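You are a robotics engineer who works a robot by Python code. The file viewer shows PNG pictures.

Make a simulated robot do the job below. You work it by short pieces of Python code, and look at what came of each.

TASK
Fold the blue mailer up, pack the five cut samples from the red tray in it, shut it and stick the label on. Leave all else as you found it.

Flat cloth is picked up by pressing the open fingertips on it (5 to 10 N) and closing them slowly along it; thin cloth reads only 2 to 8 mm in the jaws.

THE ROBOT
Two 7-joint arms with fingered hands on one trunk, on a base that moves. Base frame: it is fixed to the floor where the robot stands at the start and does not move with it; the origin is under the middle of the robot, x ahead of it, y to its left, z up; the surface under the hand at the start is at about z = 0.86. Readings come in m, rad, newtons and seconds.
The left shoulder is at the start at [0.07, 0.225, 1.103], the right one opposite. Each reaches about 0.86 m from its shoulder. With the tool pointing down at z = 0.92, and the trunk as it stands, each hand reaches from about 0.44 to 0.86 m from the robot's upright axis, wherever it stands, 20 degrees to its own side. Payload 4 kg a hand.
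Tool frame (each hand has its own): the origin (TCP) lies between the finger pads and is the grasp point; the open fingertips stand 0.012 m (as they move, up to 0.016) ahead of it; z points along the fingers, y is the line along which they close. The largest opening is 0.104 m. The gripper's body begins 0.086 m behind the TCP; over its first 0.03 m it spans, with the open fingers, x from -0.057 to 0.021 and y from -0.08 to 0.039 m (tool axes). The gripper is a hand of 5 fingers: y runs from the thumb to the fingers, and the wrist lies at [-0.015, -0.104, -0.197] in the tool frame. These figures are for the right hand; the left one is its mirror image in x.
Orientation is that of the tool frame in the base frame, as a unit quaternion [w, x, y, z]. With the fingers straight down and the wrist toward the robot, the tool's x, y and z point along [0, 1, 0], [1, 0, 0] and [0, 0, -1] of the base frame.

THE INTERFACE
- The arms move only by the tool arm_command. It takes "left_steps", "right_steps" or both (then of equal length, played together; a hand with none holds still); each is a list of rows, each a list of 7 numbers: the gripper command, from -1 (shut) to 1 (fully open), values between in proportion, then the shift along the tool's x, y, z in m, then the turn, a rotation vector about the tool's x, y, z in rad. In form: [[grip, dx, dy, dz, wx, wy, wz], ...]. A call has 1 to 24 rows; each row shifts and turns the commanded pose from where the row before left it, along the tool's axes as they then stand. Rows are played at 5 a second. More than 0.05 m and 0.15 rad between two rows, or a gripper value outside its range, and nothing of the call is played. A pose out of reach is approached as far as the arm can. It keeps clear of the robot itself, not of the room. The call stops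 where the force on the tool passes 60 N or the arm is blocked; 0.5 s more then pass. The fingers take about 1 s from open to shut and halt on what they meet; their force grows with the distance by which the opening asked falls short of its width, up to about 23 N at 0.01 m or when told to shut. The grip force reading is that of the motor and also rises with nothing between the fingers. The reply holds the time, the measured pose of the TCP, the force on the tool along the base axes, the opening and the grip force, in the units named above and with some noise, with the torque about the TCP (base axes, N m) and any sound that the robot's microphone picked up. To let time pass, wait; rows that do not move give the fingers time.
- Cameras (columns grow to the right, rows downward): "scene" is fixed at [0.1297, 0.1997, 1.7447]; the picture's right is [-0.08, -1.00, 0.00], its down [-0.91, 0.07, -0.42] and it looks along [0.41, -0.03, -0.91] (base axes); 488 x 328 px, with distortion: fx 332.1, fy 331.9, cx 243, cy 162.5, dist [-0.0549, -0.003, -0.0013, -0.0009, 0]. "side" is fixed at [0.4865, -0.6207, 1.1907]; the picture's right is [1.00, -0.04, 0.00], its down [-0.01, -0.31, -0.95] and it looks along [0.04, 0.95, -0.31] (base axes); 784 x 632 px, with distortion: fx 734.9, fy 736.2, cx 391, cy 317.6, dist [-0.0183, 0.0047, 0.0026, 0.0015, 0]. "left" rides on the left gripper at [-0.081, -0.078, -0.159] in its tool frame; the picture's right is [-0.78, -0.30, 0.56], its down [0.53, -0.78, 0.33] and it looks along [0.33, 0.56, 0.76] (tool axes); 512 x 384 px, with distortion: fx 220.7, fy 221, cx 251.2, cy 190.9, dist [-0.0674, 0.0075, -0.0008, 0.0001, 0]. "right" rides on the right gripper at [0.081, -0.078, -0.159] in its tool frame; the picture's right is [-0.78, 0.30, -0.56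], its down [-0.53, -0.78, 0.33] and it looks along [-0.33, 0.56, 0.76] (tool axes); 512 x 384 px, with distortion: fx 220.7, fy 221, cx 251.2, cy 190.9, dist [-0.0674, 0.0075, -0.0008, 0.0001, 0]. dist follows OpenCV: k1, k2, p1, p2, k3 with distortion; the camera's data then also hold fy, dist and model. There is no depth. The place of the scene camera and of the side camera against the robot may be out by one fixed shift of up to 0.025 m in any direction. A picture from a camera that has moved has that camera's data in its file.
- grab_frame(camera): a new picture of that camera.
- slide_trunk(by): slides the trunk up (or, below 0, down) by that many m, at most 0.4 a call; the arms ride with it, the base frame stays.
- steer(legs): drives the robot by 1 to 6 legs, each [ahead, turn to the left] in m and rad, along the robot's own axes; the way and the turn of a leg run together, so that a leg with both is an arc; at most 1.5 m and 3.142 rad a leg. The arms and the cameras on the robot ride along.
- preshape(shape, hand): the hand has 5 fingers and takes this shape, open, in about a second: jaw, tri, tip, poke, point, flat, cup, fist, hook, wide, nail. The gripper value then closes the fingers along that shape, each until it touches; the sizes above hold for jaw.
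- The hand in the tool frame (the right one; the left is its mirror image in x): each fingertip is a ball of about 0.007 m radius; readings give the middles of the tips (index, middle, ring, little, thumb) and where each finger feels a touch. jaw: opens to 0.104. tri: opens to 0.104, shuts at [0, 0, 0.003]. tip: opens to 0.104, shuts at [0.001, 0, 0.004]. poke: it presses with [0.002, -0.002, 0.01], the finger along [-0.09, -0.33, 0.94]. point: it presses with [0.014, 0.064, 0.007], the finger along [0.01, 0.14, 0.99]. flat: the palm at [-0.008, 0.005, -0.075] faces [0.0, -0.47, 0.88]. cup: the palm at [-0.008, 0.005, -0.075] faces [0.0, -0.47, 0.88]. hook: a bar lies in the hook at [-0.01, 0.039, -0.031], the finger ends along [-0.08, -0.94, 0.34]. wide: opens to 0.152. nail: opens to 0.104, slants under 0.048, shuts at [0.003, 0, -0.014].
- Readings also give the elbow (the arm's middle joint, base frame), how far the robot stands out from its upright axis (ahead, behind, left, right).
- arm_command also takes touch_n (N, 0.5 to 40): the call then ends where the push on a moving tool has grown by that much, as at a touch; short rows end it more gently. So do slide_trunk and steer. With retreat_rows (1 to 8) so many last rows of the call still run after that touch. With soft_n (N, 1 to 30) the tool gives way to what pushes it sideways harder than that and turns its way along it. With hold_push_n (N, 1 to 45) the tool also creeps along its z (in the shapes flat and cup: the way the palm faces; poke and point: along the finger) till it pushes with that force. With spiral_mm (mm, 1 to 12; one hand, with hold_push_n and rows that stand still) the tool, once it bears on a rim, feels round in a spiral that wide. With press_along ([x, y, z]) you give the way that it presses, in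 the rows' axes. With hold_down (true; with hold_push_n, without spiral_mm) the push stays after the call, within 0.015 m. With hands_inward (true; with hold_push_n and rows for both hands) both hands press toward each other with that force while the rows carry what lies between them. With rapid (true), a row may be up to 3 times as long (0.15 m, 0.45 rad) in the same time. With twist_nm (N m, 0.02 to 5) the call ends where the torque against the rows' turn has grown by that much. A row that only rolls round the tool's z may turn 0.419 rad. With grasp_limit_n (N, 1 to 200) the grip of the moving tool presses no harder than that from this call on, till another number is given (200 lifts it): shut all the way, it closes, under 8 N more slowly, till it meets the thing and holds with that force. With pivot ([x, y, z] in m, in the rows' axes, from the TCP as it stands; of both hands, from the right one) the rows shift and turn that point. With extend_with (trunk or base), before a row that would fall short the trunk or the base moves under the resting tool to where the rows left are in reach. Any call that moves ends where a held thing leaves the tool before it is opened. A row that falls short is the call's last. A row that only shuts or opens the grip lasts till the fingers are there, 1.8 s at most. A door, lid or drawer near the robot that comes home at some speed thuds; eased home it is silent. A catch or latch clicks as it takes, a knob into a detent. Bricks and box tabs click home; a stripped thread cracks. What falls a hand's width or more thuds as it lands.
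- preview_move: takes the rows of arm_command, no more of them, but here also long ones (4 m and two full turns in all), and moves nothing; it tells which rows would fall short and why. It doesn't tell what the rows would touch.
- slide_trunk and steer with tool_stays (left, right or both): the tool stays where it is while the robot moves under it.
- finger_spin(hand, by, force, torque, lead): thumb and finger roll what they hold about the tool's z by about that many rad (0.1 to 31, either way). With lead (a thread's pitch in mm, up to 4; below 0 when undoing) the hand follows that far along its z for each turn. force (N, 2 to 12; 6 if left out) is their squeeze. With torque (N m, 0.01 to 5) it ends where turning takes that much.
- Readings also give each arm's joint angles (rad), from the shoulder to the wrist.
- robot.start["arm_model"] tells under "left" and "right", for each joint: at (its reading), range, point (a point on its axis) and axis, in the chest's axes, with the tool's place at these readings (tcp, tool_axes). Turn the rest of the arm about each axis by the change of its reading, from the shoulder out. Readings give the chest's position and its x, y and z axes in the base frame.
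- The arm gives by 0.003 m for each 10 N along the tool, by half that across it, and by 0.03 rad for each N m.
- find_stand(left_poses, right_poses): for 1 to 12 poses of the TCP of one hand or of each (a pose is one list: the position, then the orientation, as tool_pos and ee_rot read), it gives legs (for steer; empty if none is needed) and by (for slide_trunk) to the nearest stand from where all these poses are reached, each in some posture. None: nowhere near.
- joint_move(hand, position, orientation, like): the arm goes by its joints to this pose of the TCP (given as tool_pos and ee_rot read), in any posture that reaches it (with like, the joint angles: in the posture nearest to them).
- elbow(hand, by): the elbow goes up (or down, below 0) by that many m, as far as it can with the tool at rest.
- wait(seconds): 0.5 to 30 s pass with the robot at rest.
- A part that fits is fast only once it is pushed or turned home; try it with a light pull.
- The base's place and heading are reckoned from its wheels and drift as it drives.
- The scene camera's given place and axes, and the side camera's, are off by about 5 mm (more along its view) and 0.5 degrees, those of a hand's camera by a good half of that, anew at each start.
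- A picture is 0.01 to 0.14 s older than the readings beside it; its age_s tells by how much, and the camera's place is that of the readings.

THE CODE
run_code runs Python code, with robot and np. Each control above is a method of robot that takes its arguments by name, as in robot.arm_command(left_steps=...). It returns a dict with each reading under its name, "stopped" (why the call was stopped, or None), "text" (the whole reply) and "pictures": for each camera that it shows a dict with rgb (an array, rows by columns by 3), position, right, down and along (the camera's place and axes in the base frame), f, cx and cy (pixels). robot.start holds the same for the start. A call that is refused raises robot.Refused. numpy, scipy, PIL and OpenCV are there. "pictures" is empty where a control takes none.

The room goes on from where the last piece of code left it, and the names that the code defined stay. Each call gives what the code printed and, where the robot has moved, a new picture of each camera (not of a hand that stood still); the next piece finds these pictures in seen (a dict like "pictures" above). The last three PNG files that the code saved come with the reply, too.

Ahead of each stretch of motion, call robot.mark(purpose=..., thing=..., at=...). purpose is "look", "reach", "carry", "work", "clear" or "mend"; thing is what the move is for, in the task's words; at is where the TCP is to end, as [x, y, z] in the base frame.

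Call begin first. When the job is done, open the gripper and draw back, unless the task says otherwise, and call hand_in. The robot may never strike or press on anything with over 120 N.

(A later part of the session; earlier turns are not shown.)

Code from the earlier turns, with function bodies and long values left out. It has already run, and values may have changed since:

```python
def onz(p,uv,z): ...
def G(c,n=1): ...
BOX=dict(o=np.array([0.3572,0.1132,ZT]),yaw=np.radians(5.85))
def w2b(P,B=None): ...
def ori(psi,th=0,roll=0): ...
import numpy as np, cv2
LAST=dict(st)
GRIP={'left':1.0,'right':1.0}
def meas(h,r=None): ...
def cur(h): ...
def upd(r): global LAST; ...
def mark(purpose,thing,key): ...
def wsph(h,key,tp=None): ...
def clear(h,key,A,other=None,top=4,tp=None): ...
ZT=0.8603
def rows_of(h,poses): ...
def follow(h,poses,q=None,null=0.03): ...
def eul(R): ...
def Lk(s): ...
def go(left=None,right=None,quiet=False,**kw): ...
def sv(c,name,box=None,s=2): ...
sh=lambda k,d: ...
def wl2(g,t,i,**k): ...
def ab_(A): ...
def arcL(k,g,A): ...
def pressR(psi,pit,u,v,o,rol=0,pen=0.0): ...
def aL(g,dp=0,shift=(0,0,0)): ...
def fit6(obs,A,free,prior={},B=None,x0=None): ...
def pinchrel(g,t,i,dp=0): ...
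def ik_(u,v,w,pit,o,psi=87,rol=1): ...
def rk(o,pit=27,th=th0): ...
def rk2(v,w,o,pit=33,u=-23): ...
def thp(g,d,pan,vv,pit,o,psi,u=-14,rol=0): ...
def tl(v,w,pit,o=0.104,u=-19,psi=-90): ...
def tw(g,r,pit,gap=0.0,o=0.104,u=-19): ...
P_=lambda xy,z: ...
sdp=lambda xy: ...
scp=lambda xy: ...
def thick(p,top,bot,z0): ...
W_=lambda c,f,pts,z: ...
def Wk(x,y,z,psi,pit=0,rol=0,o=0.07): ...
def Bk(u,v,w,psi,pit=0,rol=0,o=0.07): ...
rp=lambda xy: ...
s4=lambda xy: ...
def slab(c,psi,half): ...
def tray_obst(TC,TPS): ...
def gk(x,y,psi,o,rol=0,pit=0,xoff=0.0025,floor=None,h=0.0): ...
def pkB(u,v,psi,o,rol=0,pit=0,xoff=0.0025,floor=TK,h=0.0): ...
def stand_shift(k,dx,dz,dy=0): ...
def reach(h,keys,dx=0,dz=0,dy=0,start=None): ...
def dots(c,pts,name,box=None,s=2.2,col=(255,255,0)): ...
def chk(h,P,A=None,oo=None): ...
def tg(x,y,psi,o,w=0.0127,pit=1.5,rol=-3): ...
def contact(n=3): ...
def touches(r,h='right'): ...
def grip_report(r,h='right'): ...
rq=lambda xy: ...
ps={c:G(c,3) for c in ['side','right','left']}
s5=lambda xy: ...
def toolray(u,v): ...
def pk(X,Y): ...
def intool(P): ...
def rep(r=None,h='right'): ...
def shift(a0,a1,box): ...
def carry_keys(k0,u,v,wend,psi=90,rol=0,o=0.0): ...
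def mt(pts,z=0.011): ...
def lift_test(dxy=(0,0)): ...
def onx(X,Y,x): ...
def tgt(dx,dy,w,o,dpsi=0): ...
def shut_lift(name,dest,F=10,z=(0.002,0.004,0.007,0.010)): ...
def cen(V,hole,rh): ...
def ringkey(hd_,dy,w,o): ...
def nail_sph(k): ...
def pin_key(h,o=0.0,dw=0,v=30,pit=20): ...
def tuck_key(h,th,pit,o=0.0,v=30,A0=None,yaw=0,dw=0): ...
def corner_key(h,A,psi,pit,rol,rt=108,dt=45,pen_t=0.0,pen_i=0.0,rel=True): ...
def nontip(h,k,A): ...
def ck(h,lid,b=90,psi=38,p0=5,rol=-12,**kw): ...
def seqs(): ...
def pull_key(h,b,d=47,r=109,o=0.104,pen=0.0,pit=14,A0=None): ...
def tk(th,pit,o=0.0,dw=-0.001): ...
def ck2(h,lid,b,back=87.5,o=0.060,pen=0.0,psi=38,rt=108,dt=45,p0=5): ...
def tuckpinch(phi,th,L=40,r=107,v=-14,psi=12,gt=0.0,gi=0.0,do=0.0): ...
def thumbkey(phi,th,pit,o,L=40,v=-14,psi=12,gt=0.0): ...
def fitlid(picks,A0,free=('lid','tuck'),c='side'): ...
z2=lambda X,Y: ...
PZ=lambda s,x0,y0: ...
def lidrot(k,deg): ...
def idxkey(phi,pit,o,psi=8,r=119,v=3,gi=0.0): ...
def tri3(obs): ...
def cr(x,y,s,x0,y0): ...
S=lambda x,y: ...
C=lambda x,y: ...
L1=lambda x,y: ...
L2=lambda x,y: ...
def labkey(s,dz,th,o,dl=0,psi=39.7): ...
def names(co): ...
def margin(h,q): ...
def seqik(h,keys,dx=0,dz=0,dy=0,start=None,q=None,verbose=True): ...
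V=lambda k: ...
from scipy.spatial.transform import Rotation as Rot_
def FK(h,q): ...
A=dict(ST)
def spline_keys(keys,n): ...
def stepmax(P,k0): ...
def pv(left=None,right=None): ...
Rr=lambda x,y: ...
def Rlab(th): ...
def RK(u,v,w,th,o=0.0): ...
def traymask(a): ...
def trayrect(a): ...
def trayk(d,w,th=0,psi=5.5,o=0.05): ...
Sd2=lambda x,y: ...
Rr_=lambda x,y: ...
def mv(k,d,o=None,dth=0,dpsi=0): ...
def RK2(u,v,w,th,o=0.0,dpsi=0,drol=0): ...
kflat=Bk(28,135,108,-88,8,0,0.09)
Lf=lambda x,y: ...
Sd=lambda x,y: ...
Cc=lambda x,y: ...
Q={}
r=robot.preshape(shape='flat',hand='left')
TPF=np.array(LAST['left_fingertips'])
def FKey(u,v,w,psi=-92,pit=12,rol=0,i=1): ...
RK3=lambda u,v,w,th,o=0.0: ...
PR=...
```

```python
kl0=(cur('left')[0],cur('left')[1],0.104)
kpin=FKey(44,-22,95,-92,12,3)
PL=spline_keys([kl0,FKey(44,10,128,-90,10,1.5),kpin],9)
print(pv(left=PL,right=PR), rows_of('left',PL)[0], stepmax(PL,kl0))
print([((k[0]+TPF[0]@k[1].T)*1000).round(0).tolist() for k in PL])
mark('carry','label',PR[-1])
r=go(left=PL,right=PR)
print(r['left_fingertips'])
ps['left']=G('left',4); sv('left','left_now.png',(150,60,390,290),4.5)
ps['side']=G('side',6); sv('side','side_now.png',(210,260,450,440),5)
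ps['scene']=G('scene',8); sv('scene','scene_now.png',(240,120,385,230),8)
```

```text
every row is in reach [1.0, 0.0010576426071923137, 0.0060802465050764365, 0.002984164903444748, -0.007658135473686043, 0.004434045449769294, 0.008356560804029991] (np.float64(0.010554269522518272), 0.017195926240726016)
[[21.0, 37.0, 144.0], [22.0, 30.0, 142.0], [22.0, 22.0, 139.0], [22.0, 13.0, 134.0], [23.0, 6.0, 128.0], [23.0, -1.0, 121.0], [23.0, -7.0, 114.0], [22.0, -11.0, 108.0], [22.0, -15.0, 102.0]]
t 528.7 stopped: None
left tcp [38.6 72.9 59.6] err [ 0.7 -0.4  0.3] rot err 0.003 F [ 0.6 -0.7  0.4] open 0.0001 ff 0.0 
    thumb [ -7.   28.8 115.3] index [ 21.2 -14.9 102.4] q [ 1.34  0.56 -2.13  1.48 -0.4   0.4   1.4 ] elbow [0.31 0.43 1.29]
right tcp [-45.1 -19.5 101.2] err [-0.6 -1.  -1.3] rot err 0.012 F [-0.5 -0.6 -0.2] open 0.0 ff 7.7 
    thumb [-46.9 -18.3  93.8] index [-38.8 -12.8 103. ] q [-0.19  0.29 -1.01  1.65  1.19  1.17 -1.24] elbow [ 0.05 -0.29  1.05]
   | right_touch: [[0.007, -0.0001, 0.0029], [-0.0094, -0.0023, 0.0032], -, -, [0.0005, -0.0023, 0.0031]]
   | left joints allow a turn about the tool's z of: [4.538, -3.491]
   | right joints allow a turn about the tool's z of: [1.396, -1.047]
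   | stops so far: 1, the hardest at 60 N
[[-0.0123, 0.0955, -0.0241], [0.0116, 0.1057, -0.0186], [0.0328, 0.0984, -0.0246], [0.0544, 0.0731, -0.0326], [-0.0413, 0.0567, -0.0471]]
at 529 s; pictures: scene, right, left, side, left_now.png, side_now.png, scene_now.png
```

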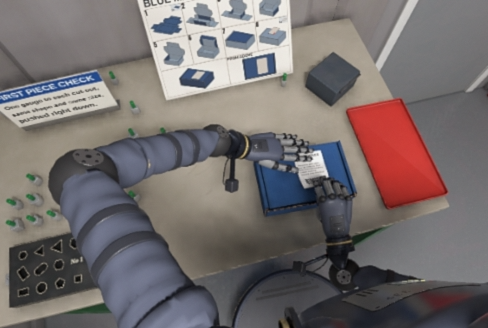

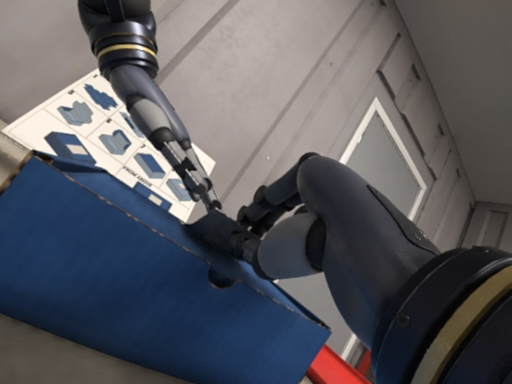

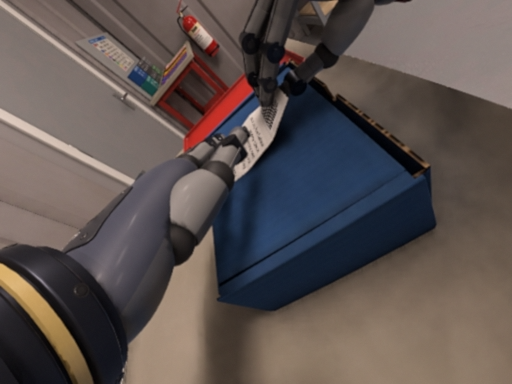

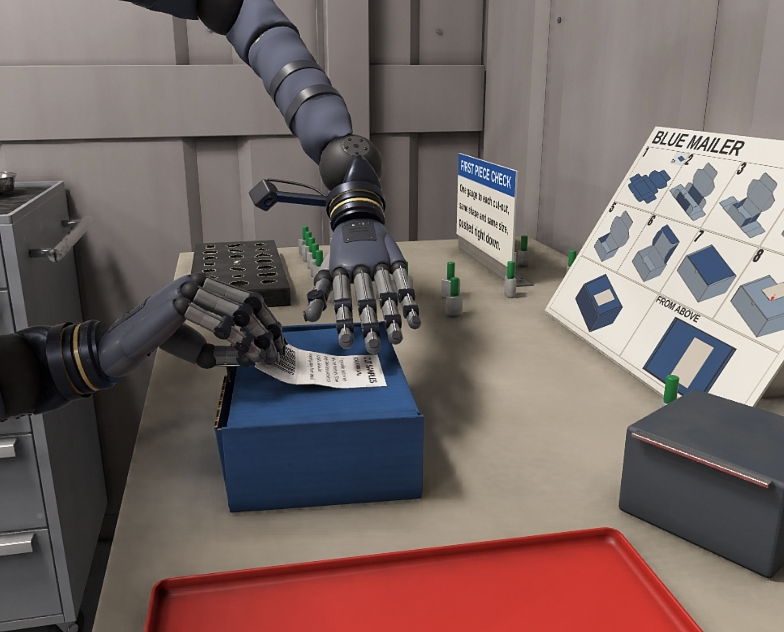

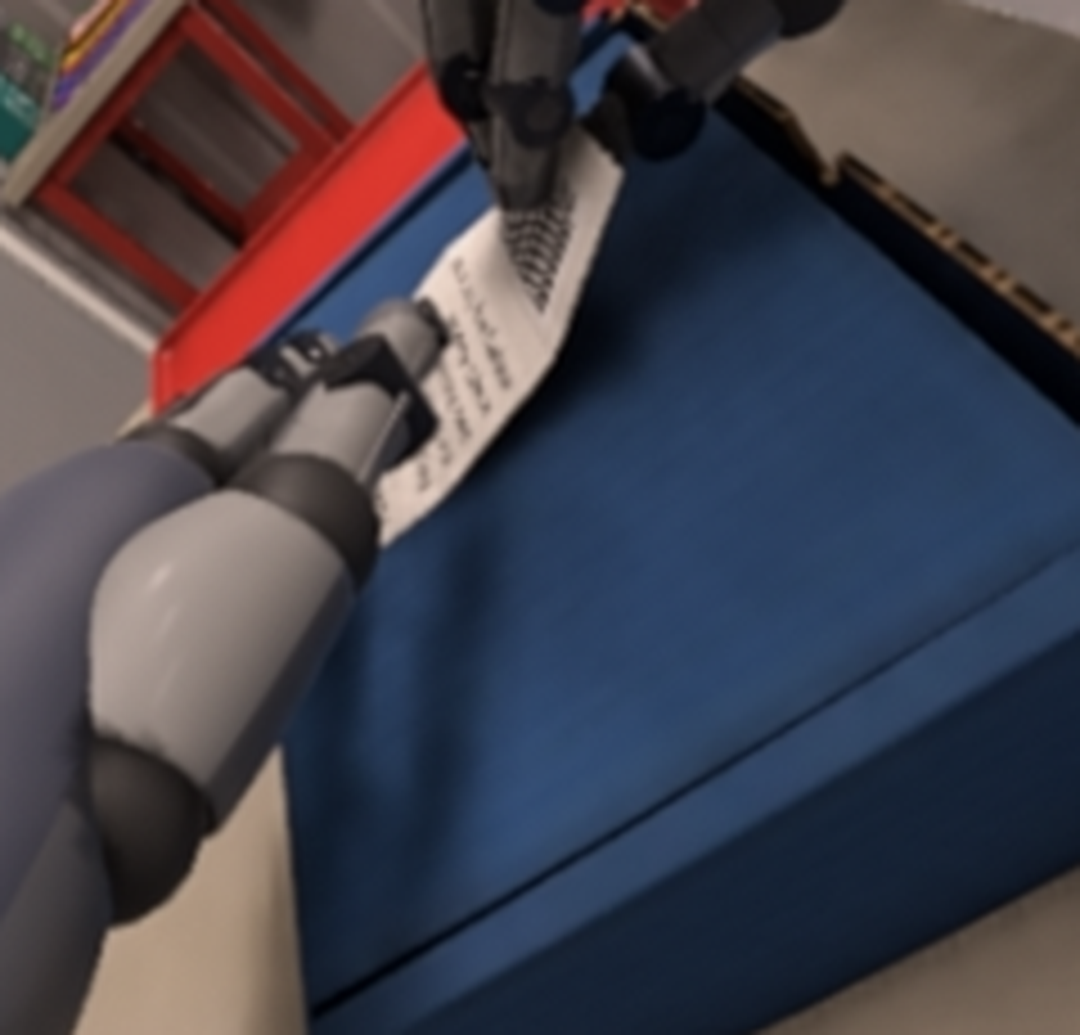

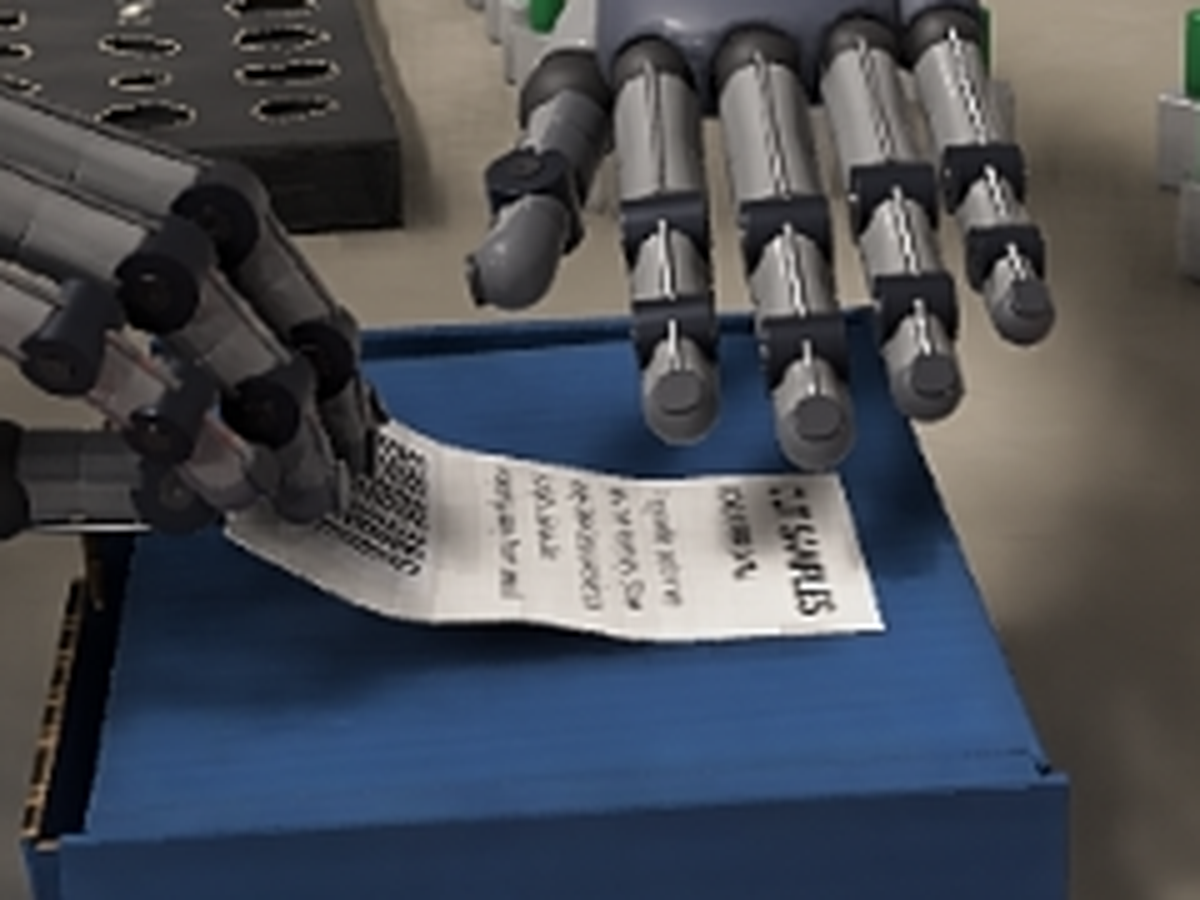

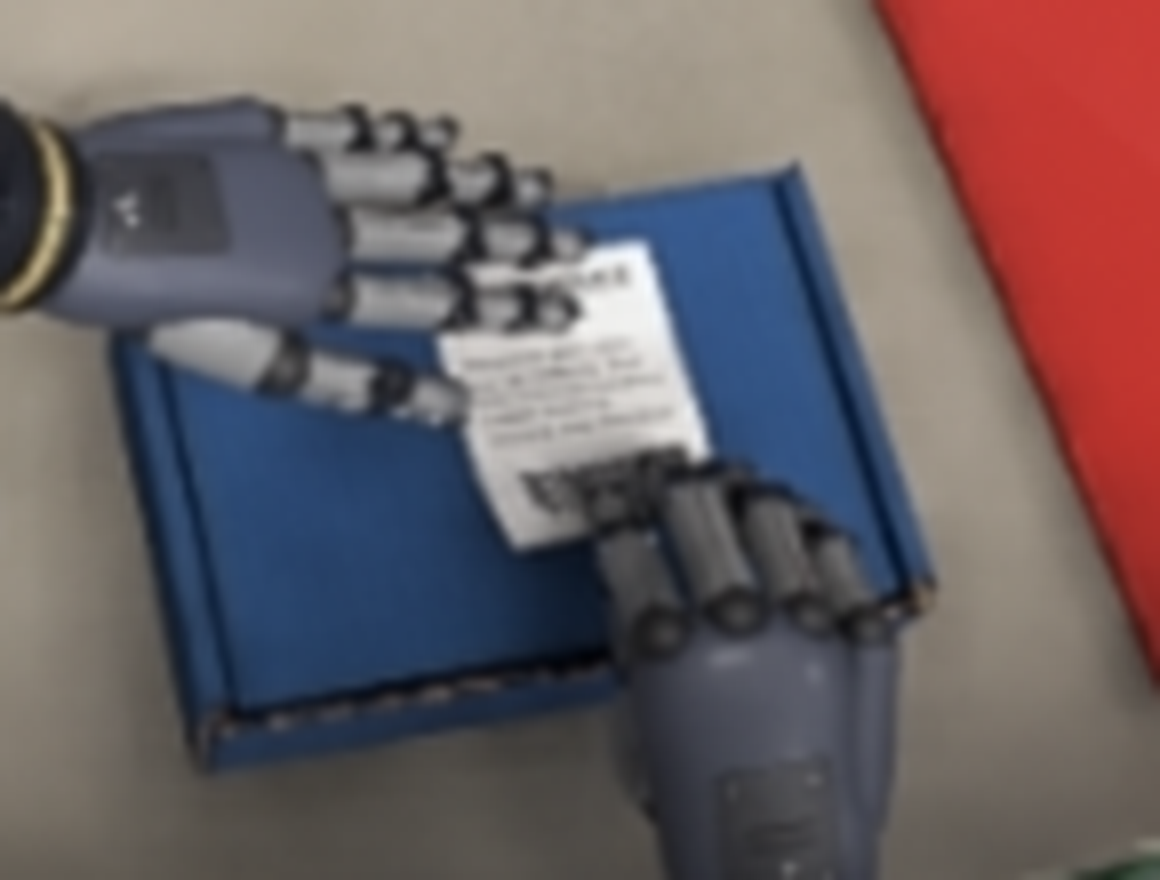

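```python
Sd=lambda x,y:(ps['side'],cr(x,y,5,210,260)); Lf=lambda x,y:(ps['left'],cr(x,y,4.5,150,60))
for n,o in dict(FR=[Cc(645,240),Sd(886,630)],NL=[Cc(513,552),Lf(623,178)]).items():
    X,e=tri3(o); print(n,(w2b(X)*1000).round(1),e)
FLp=w2b(onz(ps['side'],cr(838,476,5,210,260),ZT+0.0755).ravel())*1000; FRp=w2b(onz(ps['side'],cr(886,630,5,210,260),ZT+0.0755).ravel())*1000; print(FLp,FRp)
TPF=np.array(LAST['left_fingertips'])
k=FKey(44,-25,84,-92,12,3); print(((k[0]+TPF@k[1].T)*1000).round(0).tolist())
if abs((FLp[0]+FRp[0])/2-55)<4 and abs((FLp[1]+FRp[1])/2+20)<5:
    P=[FKey(44.5,-26,92,-92,12,3),FKey(44,-25.5,86,-92,12,3)]+[FKey(44,-25.5,86,-92,12,3)]*7
    down=P[-1][1].T@np.array([0,0,-1.0])
    mark('work','label',k)
    r=go(left=P,hold_push_n=14,hold_down=True,press_along=[float(x) for x in down])
    print(r['left_fingertips'],r['left_touch'])
    km=meas('left'); 
    ps['side']=G('side',4); sv('side','side_now.png',(210,260,450,440),5)
```

```text
FR [ 54.4 -60.5  76.6] [np.float64(0.0), np.float64(0.0)]
NL [-52.7  18.8 106.1] [np.float64(1.5), np.float64(1.5)]
[55.8762 16.8197 75.5   ] [ 54.715  -57.9603  75.5   ]
[[20.0, -13.0, 86.0], [44.0, -25.0, 84.0], [65.0, -17.0, 89.0], [88.0, 8.0, 93.0], [-8.0, 31.0, 99.0]]
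t 531.0 stopped: None
left tcp [39.3 71.  29.6] err [ 1.3 -3.3  7.8] rot err 0.046 F [ 0.1  0.5 15. ] open 0.0001 ff 0.1 
    thumb [-6.6 29.3 86.9] index [ 22.5 -16.7  79.9] q [ 1.2   0.55 -2.03  1.37 -0.39  0.45  1.28] elbow [0.3  0.42 1.26]
   | left_mean force: [-0.26, 1.37, 9.89]
   | left_still pressing with: 14
   | left_touch: [[-0.0121, 0.0958, -0.0221], [0.0105, 0.107, -0.0181], [0.0328, 0.097, -0.0203], -, -]
   | right_mean force: [0.85, 0.17, -0.15]
   | right_touch: [[0.007, -0.0004, 0.0026], [-0.01, -0.0021, 0.0027], -, -, [0.0013, -0.0016, 0.0031]]
   | left joints allow a turn about the tool's z of: [4.538, -3.84]
   | stops so far: 1, the hardest at 60 N
[[-0.0114, 0.0982, -0.0272], [0.0112, 0.1092, -0.023], [0.0327, 0.0979, -0.0252], [0.0555, 0.0745, -0.0328], [-0.0413, 0.0567, -0.0471]] [[-0.0121, 0.0958, -0.0221], [0.0105, 0.107, -0.0181], [0.0328, 0.097, -0.0203], None, None]
at 531 s; pictures: scene, left, side, side_now.png
```

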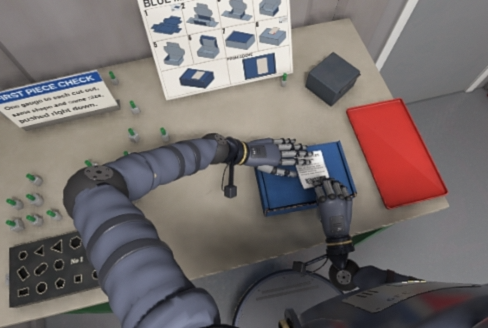

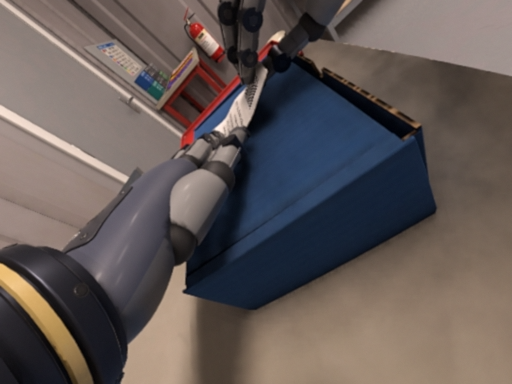

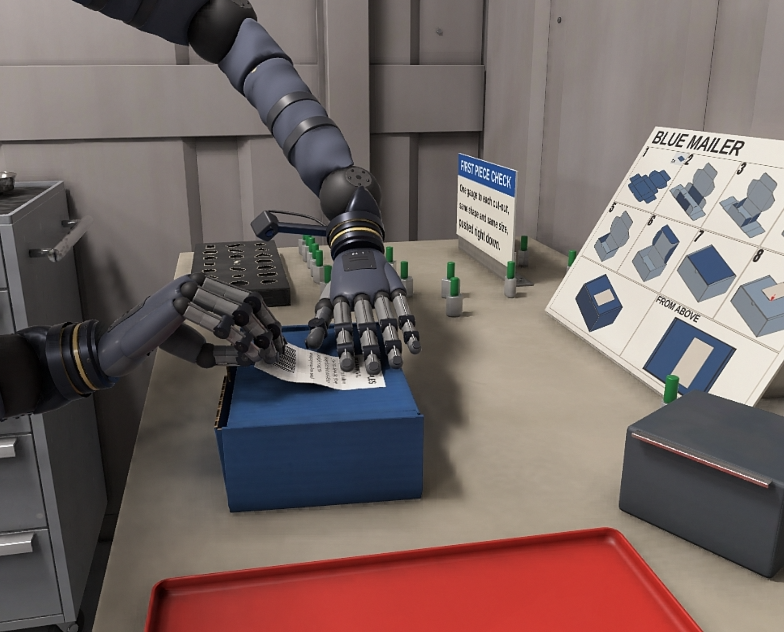

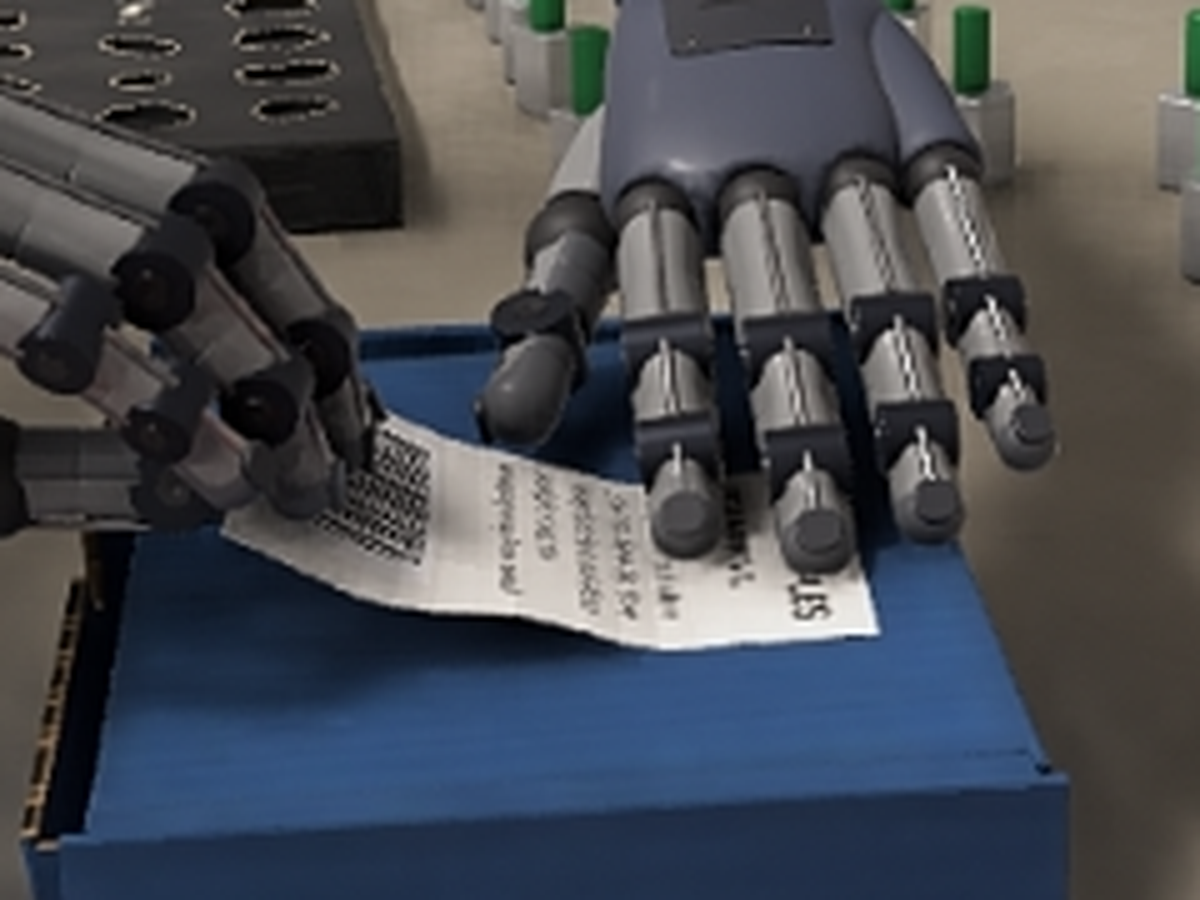

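```python
k0=cur('right')
def ty(k,d,o): return (k[0]+k[1][:,1]*d/1000,k[1],o)
ko=ty(k0,10.5,0.02)
mark('clear','label',sh(ko,(-20,0,0)))
r=go(right=[ty(k0,5,0.01),ko,ko]); rep(r,'right')
P=[sh(ko,(-4*i,0,0.3*i)) for i in range(1,6)]
r=go(right=P,touch_n=7); rep(r,'right'); print(r['left_contact_force'],r['left_fingertips'])
ps['side']=G('side',4); sv('side','side_now.png',(180,260,450,440),4.5)
ps['right']=G('right',3); sv('right','right_now.png',(150,170,300,300),7.5)
```

```text
t 532.1 stopped: None
right tcp [-41.9 -19.2 112. ] err [-1.7 -1.1 -0.1] rot err 0.010 F [ 0.2  0.5 -0.2] open 0.0227 ff 0.1 
    thumb [-49.5 -19.3  91.4] index [-29.9 -12.7 125.3] q [-0.19  0.29 -1.    1.69  1.21  1.14 -1.26] elbow [ 0.05 -0.29  1.05]
   | left_still pressing with: 14
   | left_touch: [[-0.0118, 0.0941, -0.019], [0.0106, 0.1052, -0.0145], [0.0313, 0.0951, -0.0166], -, -]
   | right_touch: [-, -, -, -, [0.0012, -0.0161, 0.0017]]
   | right joints allow a turn about the tool's z of: [1.396, -1.047]
   | stops so far: 1, the hardest at 60 N
TCP [-41.9 -19.2 112. ] open 0.0227 ff 0.1 F [0.1, 0.5, -0.2] mean None None
  i tip [ 6.3 17.3  5. ] w125.3
  t tip [  0.8 -21.9   1.6] w91.4 touch [  1.2 -16.1   1.7] w96.6 ang -64 r5.8
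t 533.4 stopped: stopped in row 4 (right hand): the force on the tool changed by as much as was asked; the commanded pose now lies on the row's line, as far along as the tool got
right tcp [-45.9 -19.4 111.6] err [0. 0. 0.] rot err 0.000 F [-0.7 -1.1 -0.3] open 0.0215 ff 0.0 
    thumb [-50.8 -21.7  94.2] index [-33.9 -12.9 124.9] q [-0.2   0.3  -1.    1.69  1.2   1.15 -1.26] elbow [ 0.05 -0.3   1.05]
   | left_still pressing with: 14
   | left_touch: [[-0.0117, 0.0953, -0.0201], [0.0098, 0.1062, -0.0165], [0.0319, 0.0961, -0.0182], -, -]
   | right_touch: [-, -, -, -, [-0.0014, -0.0102, 0.0019]]
   | right joints allow a turn about the tool's z of: [1.222, -1.047]
   | stops so far: 1, the hardest at 60 N
   | stopped in row 4 (right hand): the force on the tool changed by as much as was asked; the commanded pose now lies on the row's line, as far along as the tool got
TCP [-45.9 -19.4 111.6] open 0.0215 ff 0.0 F [-0.6, -1.2, -0.3] mean None stopped in row 4 (right hand): the force on the tool changed by as much as was asked; the commanded pose now lies on the row's line, as far along as the tool got
  i tip [ 6.3 17.3  5. ] w124.9
  t tip [ -1.4 -18.    2.8] w94.2 touch [ -1.4 -10.2   1.9] w101.6 ang -72 r7.9
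[-1.2, -0.5, 12.6] [[-0.0121, 0.0971, -0.0251], [0.01, 0.1065, -0.0206], [0.0333, 0.0972, -0.0239], [0.054, 0.073, -0.033], [-0.0413, 0.0567, -0.0471]]
at 533 s; pictures: scene, right, side, side_now.png, right_now.png
```

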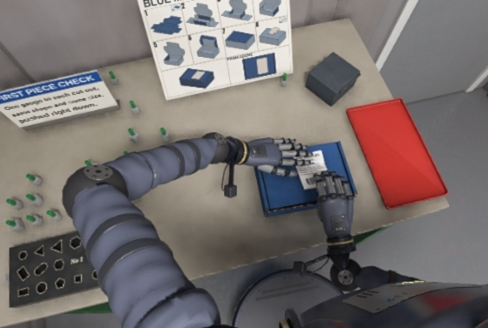

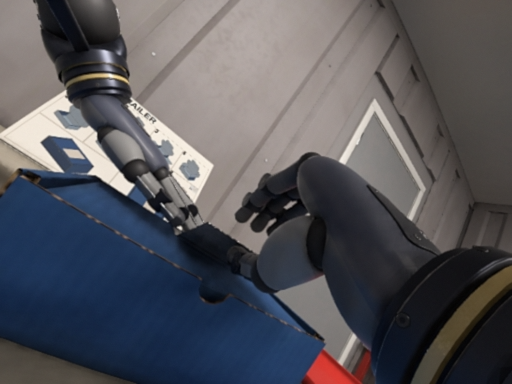

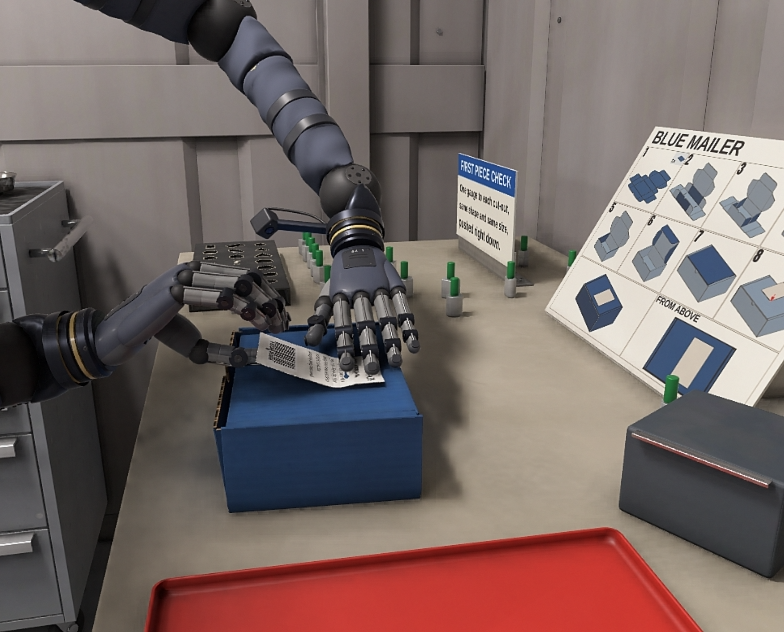

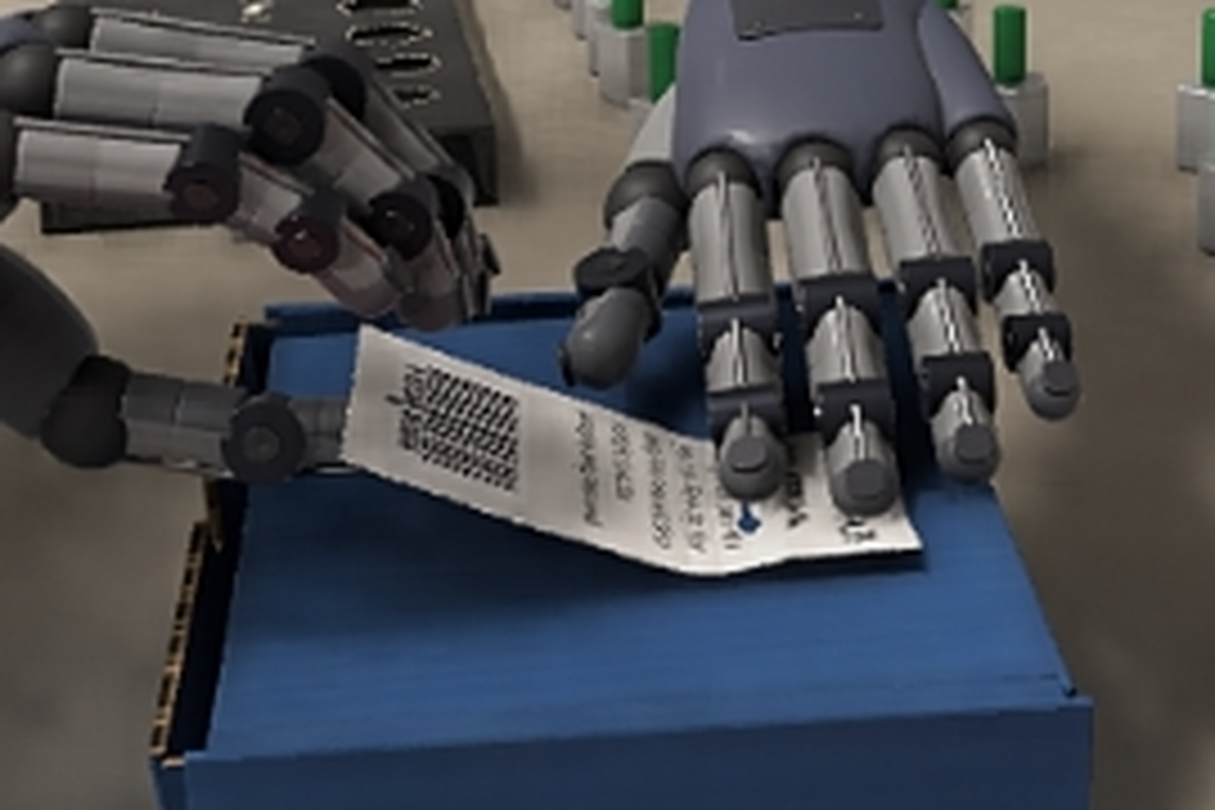

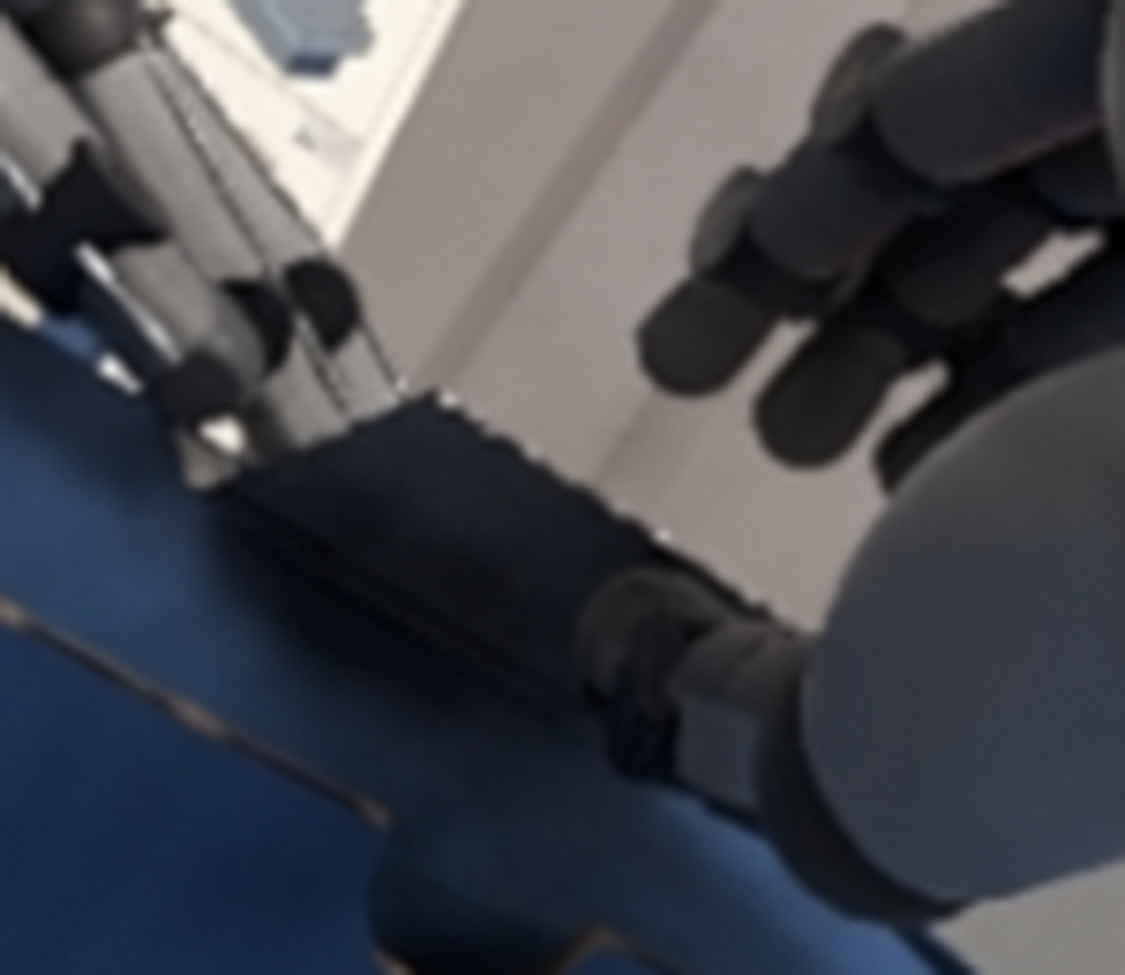

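```python
k0=cur('right'); print(k0[0]*1000,eul(k0[1]),k0[2])
tp_=np.array([-0.0005,-0.0115,0.002]); c0=k0[0]+k0[1]@tp_; print('bond',c0*1000)
def rollk(th,du=0,dw=0,o=0.02,rol=None,psi=None):
    e=eul(k0[1]); R=ori(e[0] if psi is None else psi,th,e[2] if rol is None else rol); return (c0+np.array([du,0,dw])/1000-R@tp_,R,o)
P=[rollk(th,du,dw) for th,du,dw in [(60,0,-1),(53,-0.5,-2),(46,-1,-3),(39,-1.5,-4),(32,-2.5,-4.5),(26,-4,-5),(24,-8,-5),(24,-13,-4.5),(24,-19,-4)]]
pL=w2b(np.array(LAST['left_tool_pos'])); q_=LAST['left_ee_rot']; RL=Rot_.from_euler('z',-BOX['yaw']).as_matrix()@Rot_.from_quat([q_[1],q_[2],q_[3],q_[0]]).as_matrix()
TL=np.array(LAST['left_fingertips']); 
mcp=np.array([[-0.010,0.020,-0.075],[0.008,0.024,-0.074],[0.026,0.02,-0.075],[0.042,0.012,-0.078],[-0.02,-0.045,-0.10]])
LS=np.concatenate([np.linspace(mcp[i],TL[i],8) for i in range(5)])@RL.T+pL
for k in P:
    Cs,Rs,Ts=wsph('right',k); D=np.linalg.norm(Cs[:,None]-LS[None],axis=2)-np.array(Rs)[:,None]-0.011; i,j=np.unravel_index(D.argmin(),D.shape)
    print((k[0]*1000).round(0),clear('right',k,A,top=2),'to left %.0f'%(D.min()*1000),Ts[i],j//8)
print(pv(right=P),follow('right',P)[-1][0].round(2))
```

```text
[-45.8561 -19.4361 111.6   ] [-2.7 65.7 -3.5] 0.019999999999999997
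bond [-48.8212 -20.4835 100.3478]
[-45. -20. 110.] front/thumb2 12 front/thumb3 13 to left 41 index3 4
[-44. -20. 109.] lid/thumb3 13 front/thumb2 14 to left 38 index3 4
[-43. -20. 107.] lid/thumb3 12 front/thumb2 16 to left 36 index3 4
[-43. -20. 105.] lid/thumb3 11 front/thumb2 18 to left 33 index3 4
[-43. -20. 104.] lid/thumb3 10 front/thumb3 20 to left 32 index3 4
[-43. -20. 102.] lid/thumb3 10 tuck/thumb3 20 to left 32 index3 4
[-47. -20. 102.] lid/thumb3 11 tuck/thumb3 17 to left 33 index3 4
[-52. -20. 102.] lid/thumb3 11 tuck/thumb3 15 to left 35 index3 4
[-58. -20. 103.] lid/thumb3 12 front/thumb3 12 to left 38 index3 4
every row is in reach [-0.28  0.16 -0.81  2.12  2.2   1.13 -2.23]
at 533 s; pictures: scene, side
```

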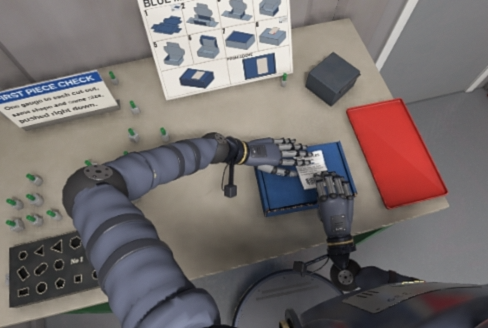

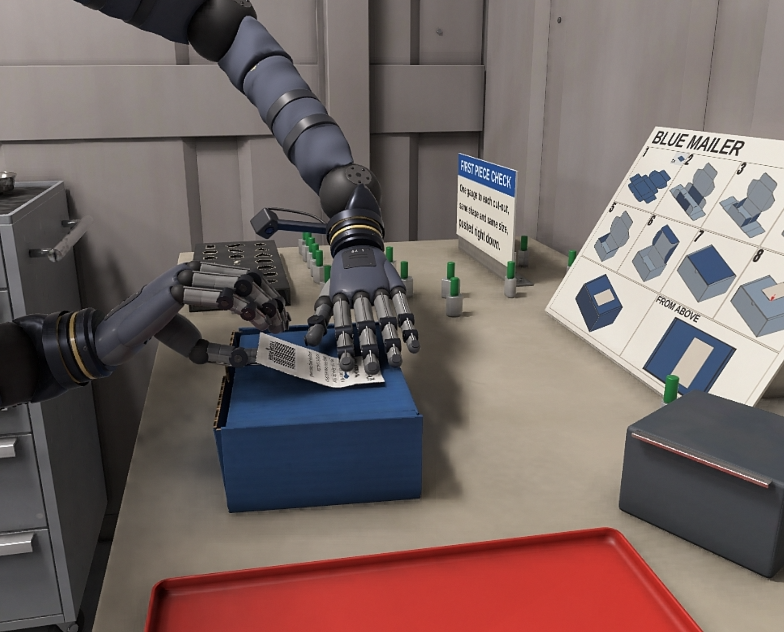

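```python
def rollk(th,du=0,dw=0,o=0.02,rol=None,psi=None):
    e=eul(k0[1]); R=ori(e[0] if psi is None else psi,th,e[2] if rol is None else rol); t=tp_+np.array([0,-(o-0.02)/2,0]); return (c0+np.array([du,0,dw])/1000-R@t,R,o)
P=[rollk(th,du,dw,o) for th,du,dw,o in [(60,0,-0.5,0.024),(53,0,-1.5,0.028),(46,-0.5,-2.5,0.032),(39,-1,-3.5,0.032),(32,-2,-4,0.032),(26,-3.5,-4.5,0.032),(24,-8,-4.5,0.032),(24,-13,-4,0.032),(24,-19,-3.5,0.032)]]
mark('clear','label',P[-1])
r=go(right=P,touch_n=6); rep(r,'right'); print(r['left_contact_force'],eul(cur('right')[1]))
ps['side']=G('side',4); sv('side','side_now.png',(180,260,450,440),4.5)
ps['right']=G('right',3); sv('right','right_now.png',(130,150,320,320),6)
```

```text
t 536.5 stopped: None
right tcp [-52.4 -21.4 106.8] err [ 0.2 -1.2  1.1] rot err 0.008 F [ 0.6 -0.8 -0.3] open 0.0318 ff 0.1 
    thumb [-73.  -21.4  94.3] index [-29.5 -16.  112.4] q [-0.2   0.22 -0.87  2.12  2.25  1.2  -2.2 ] elbow [ 0.05 -0.27  1.04]
   | left_still pressing with: 14
   | left_touch: [[-0.0114, 0.0949, -0.0209], [0.0111, 0.1055, -0.0162], -, -, -]
   | right joints allow a turn about the tool's z of: [0.698, -0.698]
   | stops so far: 1, the hardest at 60 N
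TCP [-52.4 -21.4 106.8] open 0.0318 ff 0.1 F [0.7, -0.7, -0.3] mean None None
  i tip [ 5.9 23.2  3.7] w112.4
  t tip [  0.  -23.9   3.1] w94.3
[-1.6, 0.6, 14.1] [-2.7 24.  -3.5]
at 537 s; pictures: scene, right, side, side_now.png, right_now.png
```

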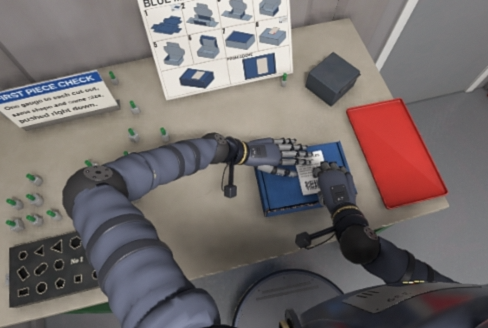

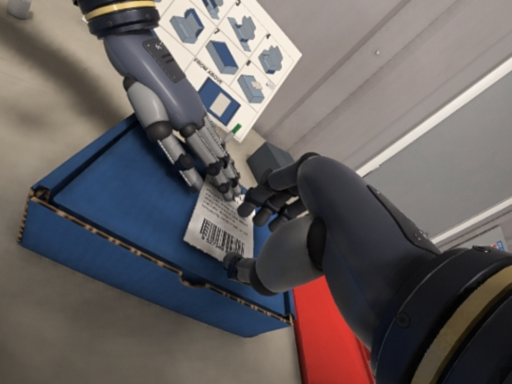

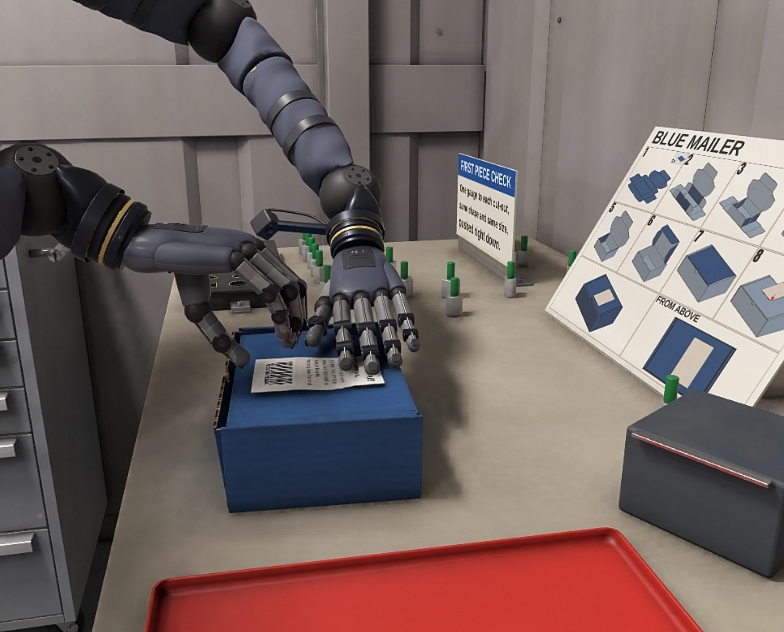

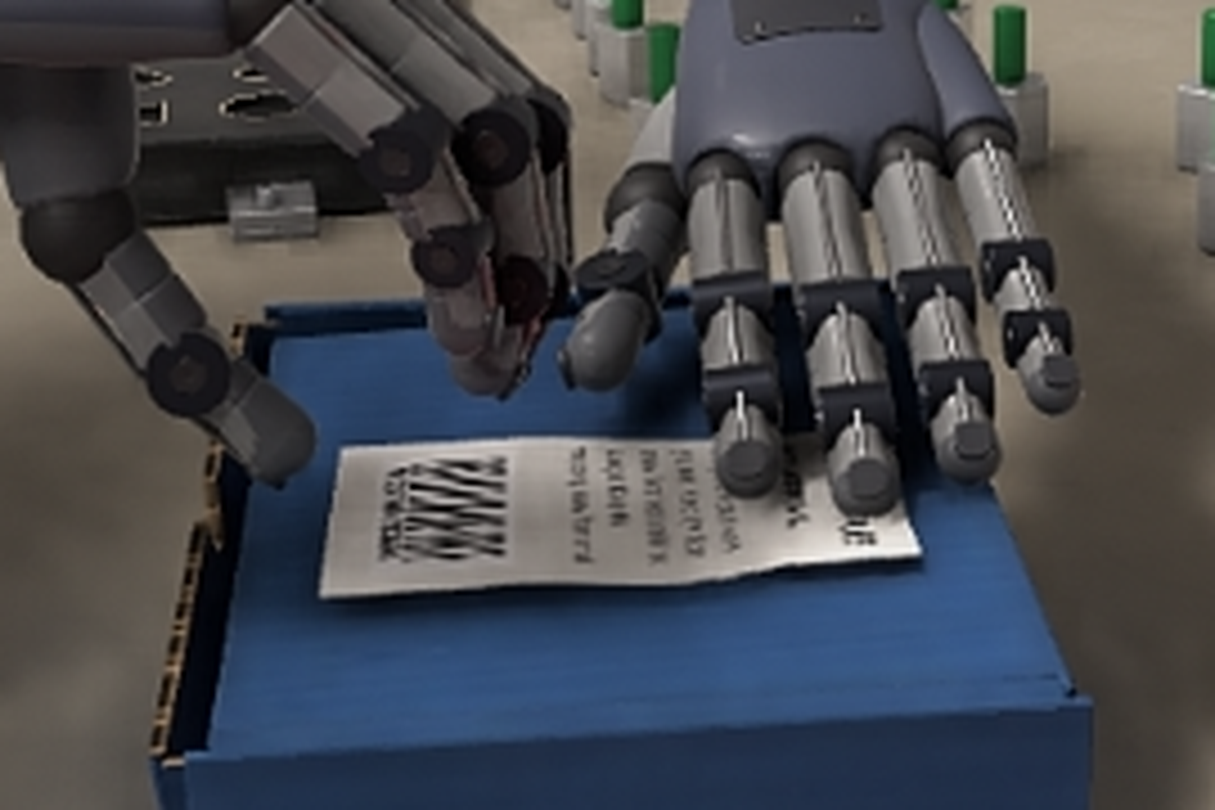

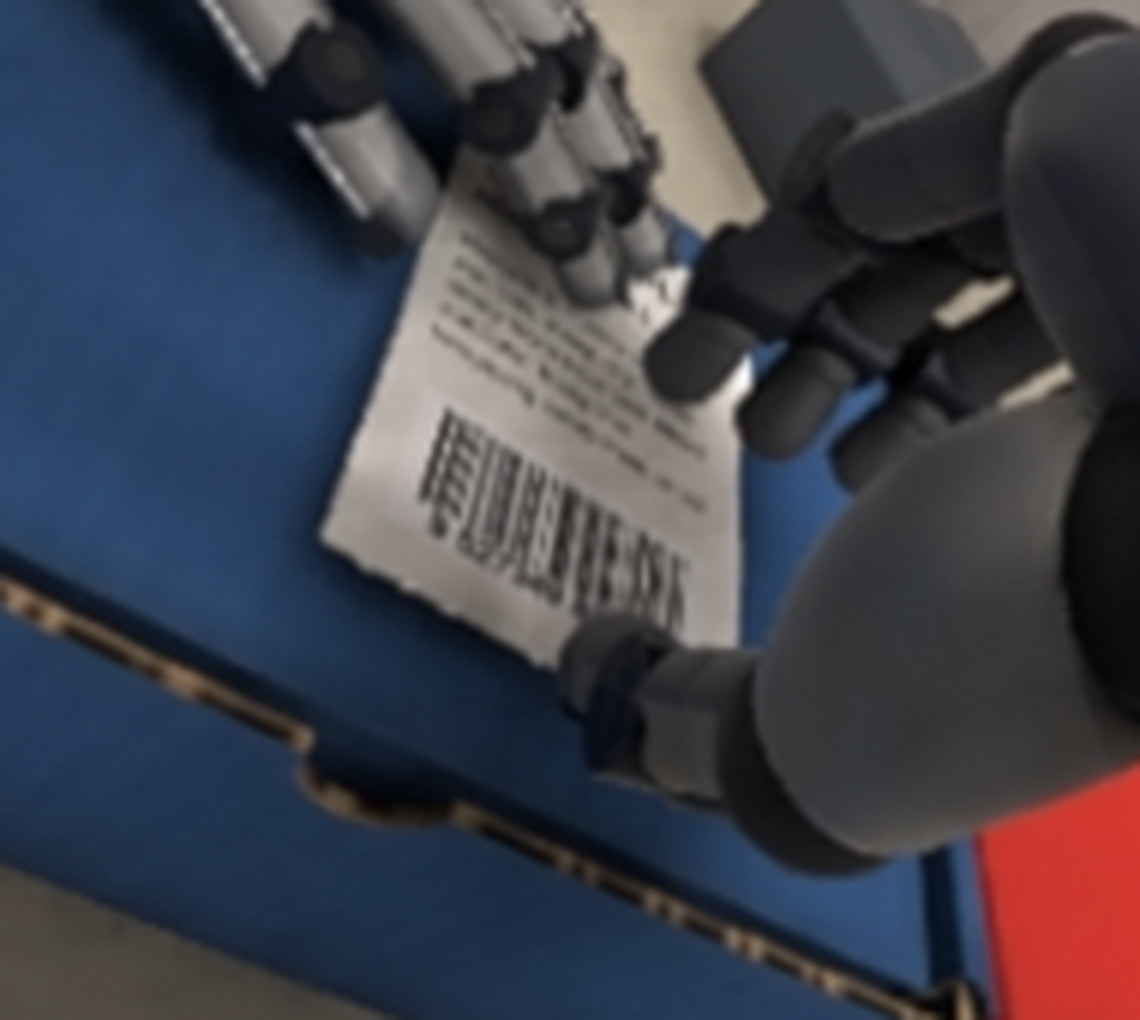

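```python
Sd=lambda x,y:(ps['side'],cr(x,y,4.5,180,260)); Rr_=lambda x,y:(ps['right'],cr(x,y,6,130,150))
for n,o in dict(NL=[Sd(342,447),Rr_(320,540)],FR=[Sd(921,558)],NR=[Sd(319,598)],lidBR=[Sd(1058,677)],lidFL=[Sd(273,338)],lidFR=[Sd(208,750)]).items():
    if len(o)>1: X,e=tri3(o); print(n,(w2b(X)*1000).round(1),e)
    else:
        print(n,[(w2b(onz(o[0][0],o[0][1],ZT+w/1000).ravel())*1000).round(1).tolist() for w in ((71,75) if n.startswith('lid') else (72,76,80))])
ps['scene']=G('scene',10); sv('scene','scene_now.png',(240,120,385,230),8)
ps['left']=G('left',3); sv('left','left_now.png',(150,40,390,270),4.5)
```

```text
NL [-60.4  18.3  76.5] [np.float64(1.2), np.float64(1.2)]
FR [[54.2, -45.3, 72.0], [53.0, -54.5, 76.0], [51.7, -63.7, 80.0]]
NR [[-62.2, -47.5, 72.0], [-61.6, -56.7, 76.0], [-61.1, -65.9, 80.0]]
lidBR [[71.8, -100.5, 71.0], [70.2, -108.8, 75.0]]
lidFL [[-78.5, 108.4, 71.0], [-77.7, 96.9, 75.0]]
lidFR [[-79.1, -107.9, 71.0], [-78.3, -116.1, 75.0]]
at 537 s; pictures: scene_now.png, left_now.png
```

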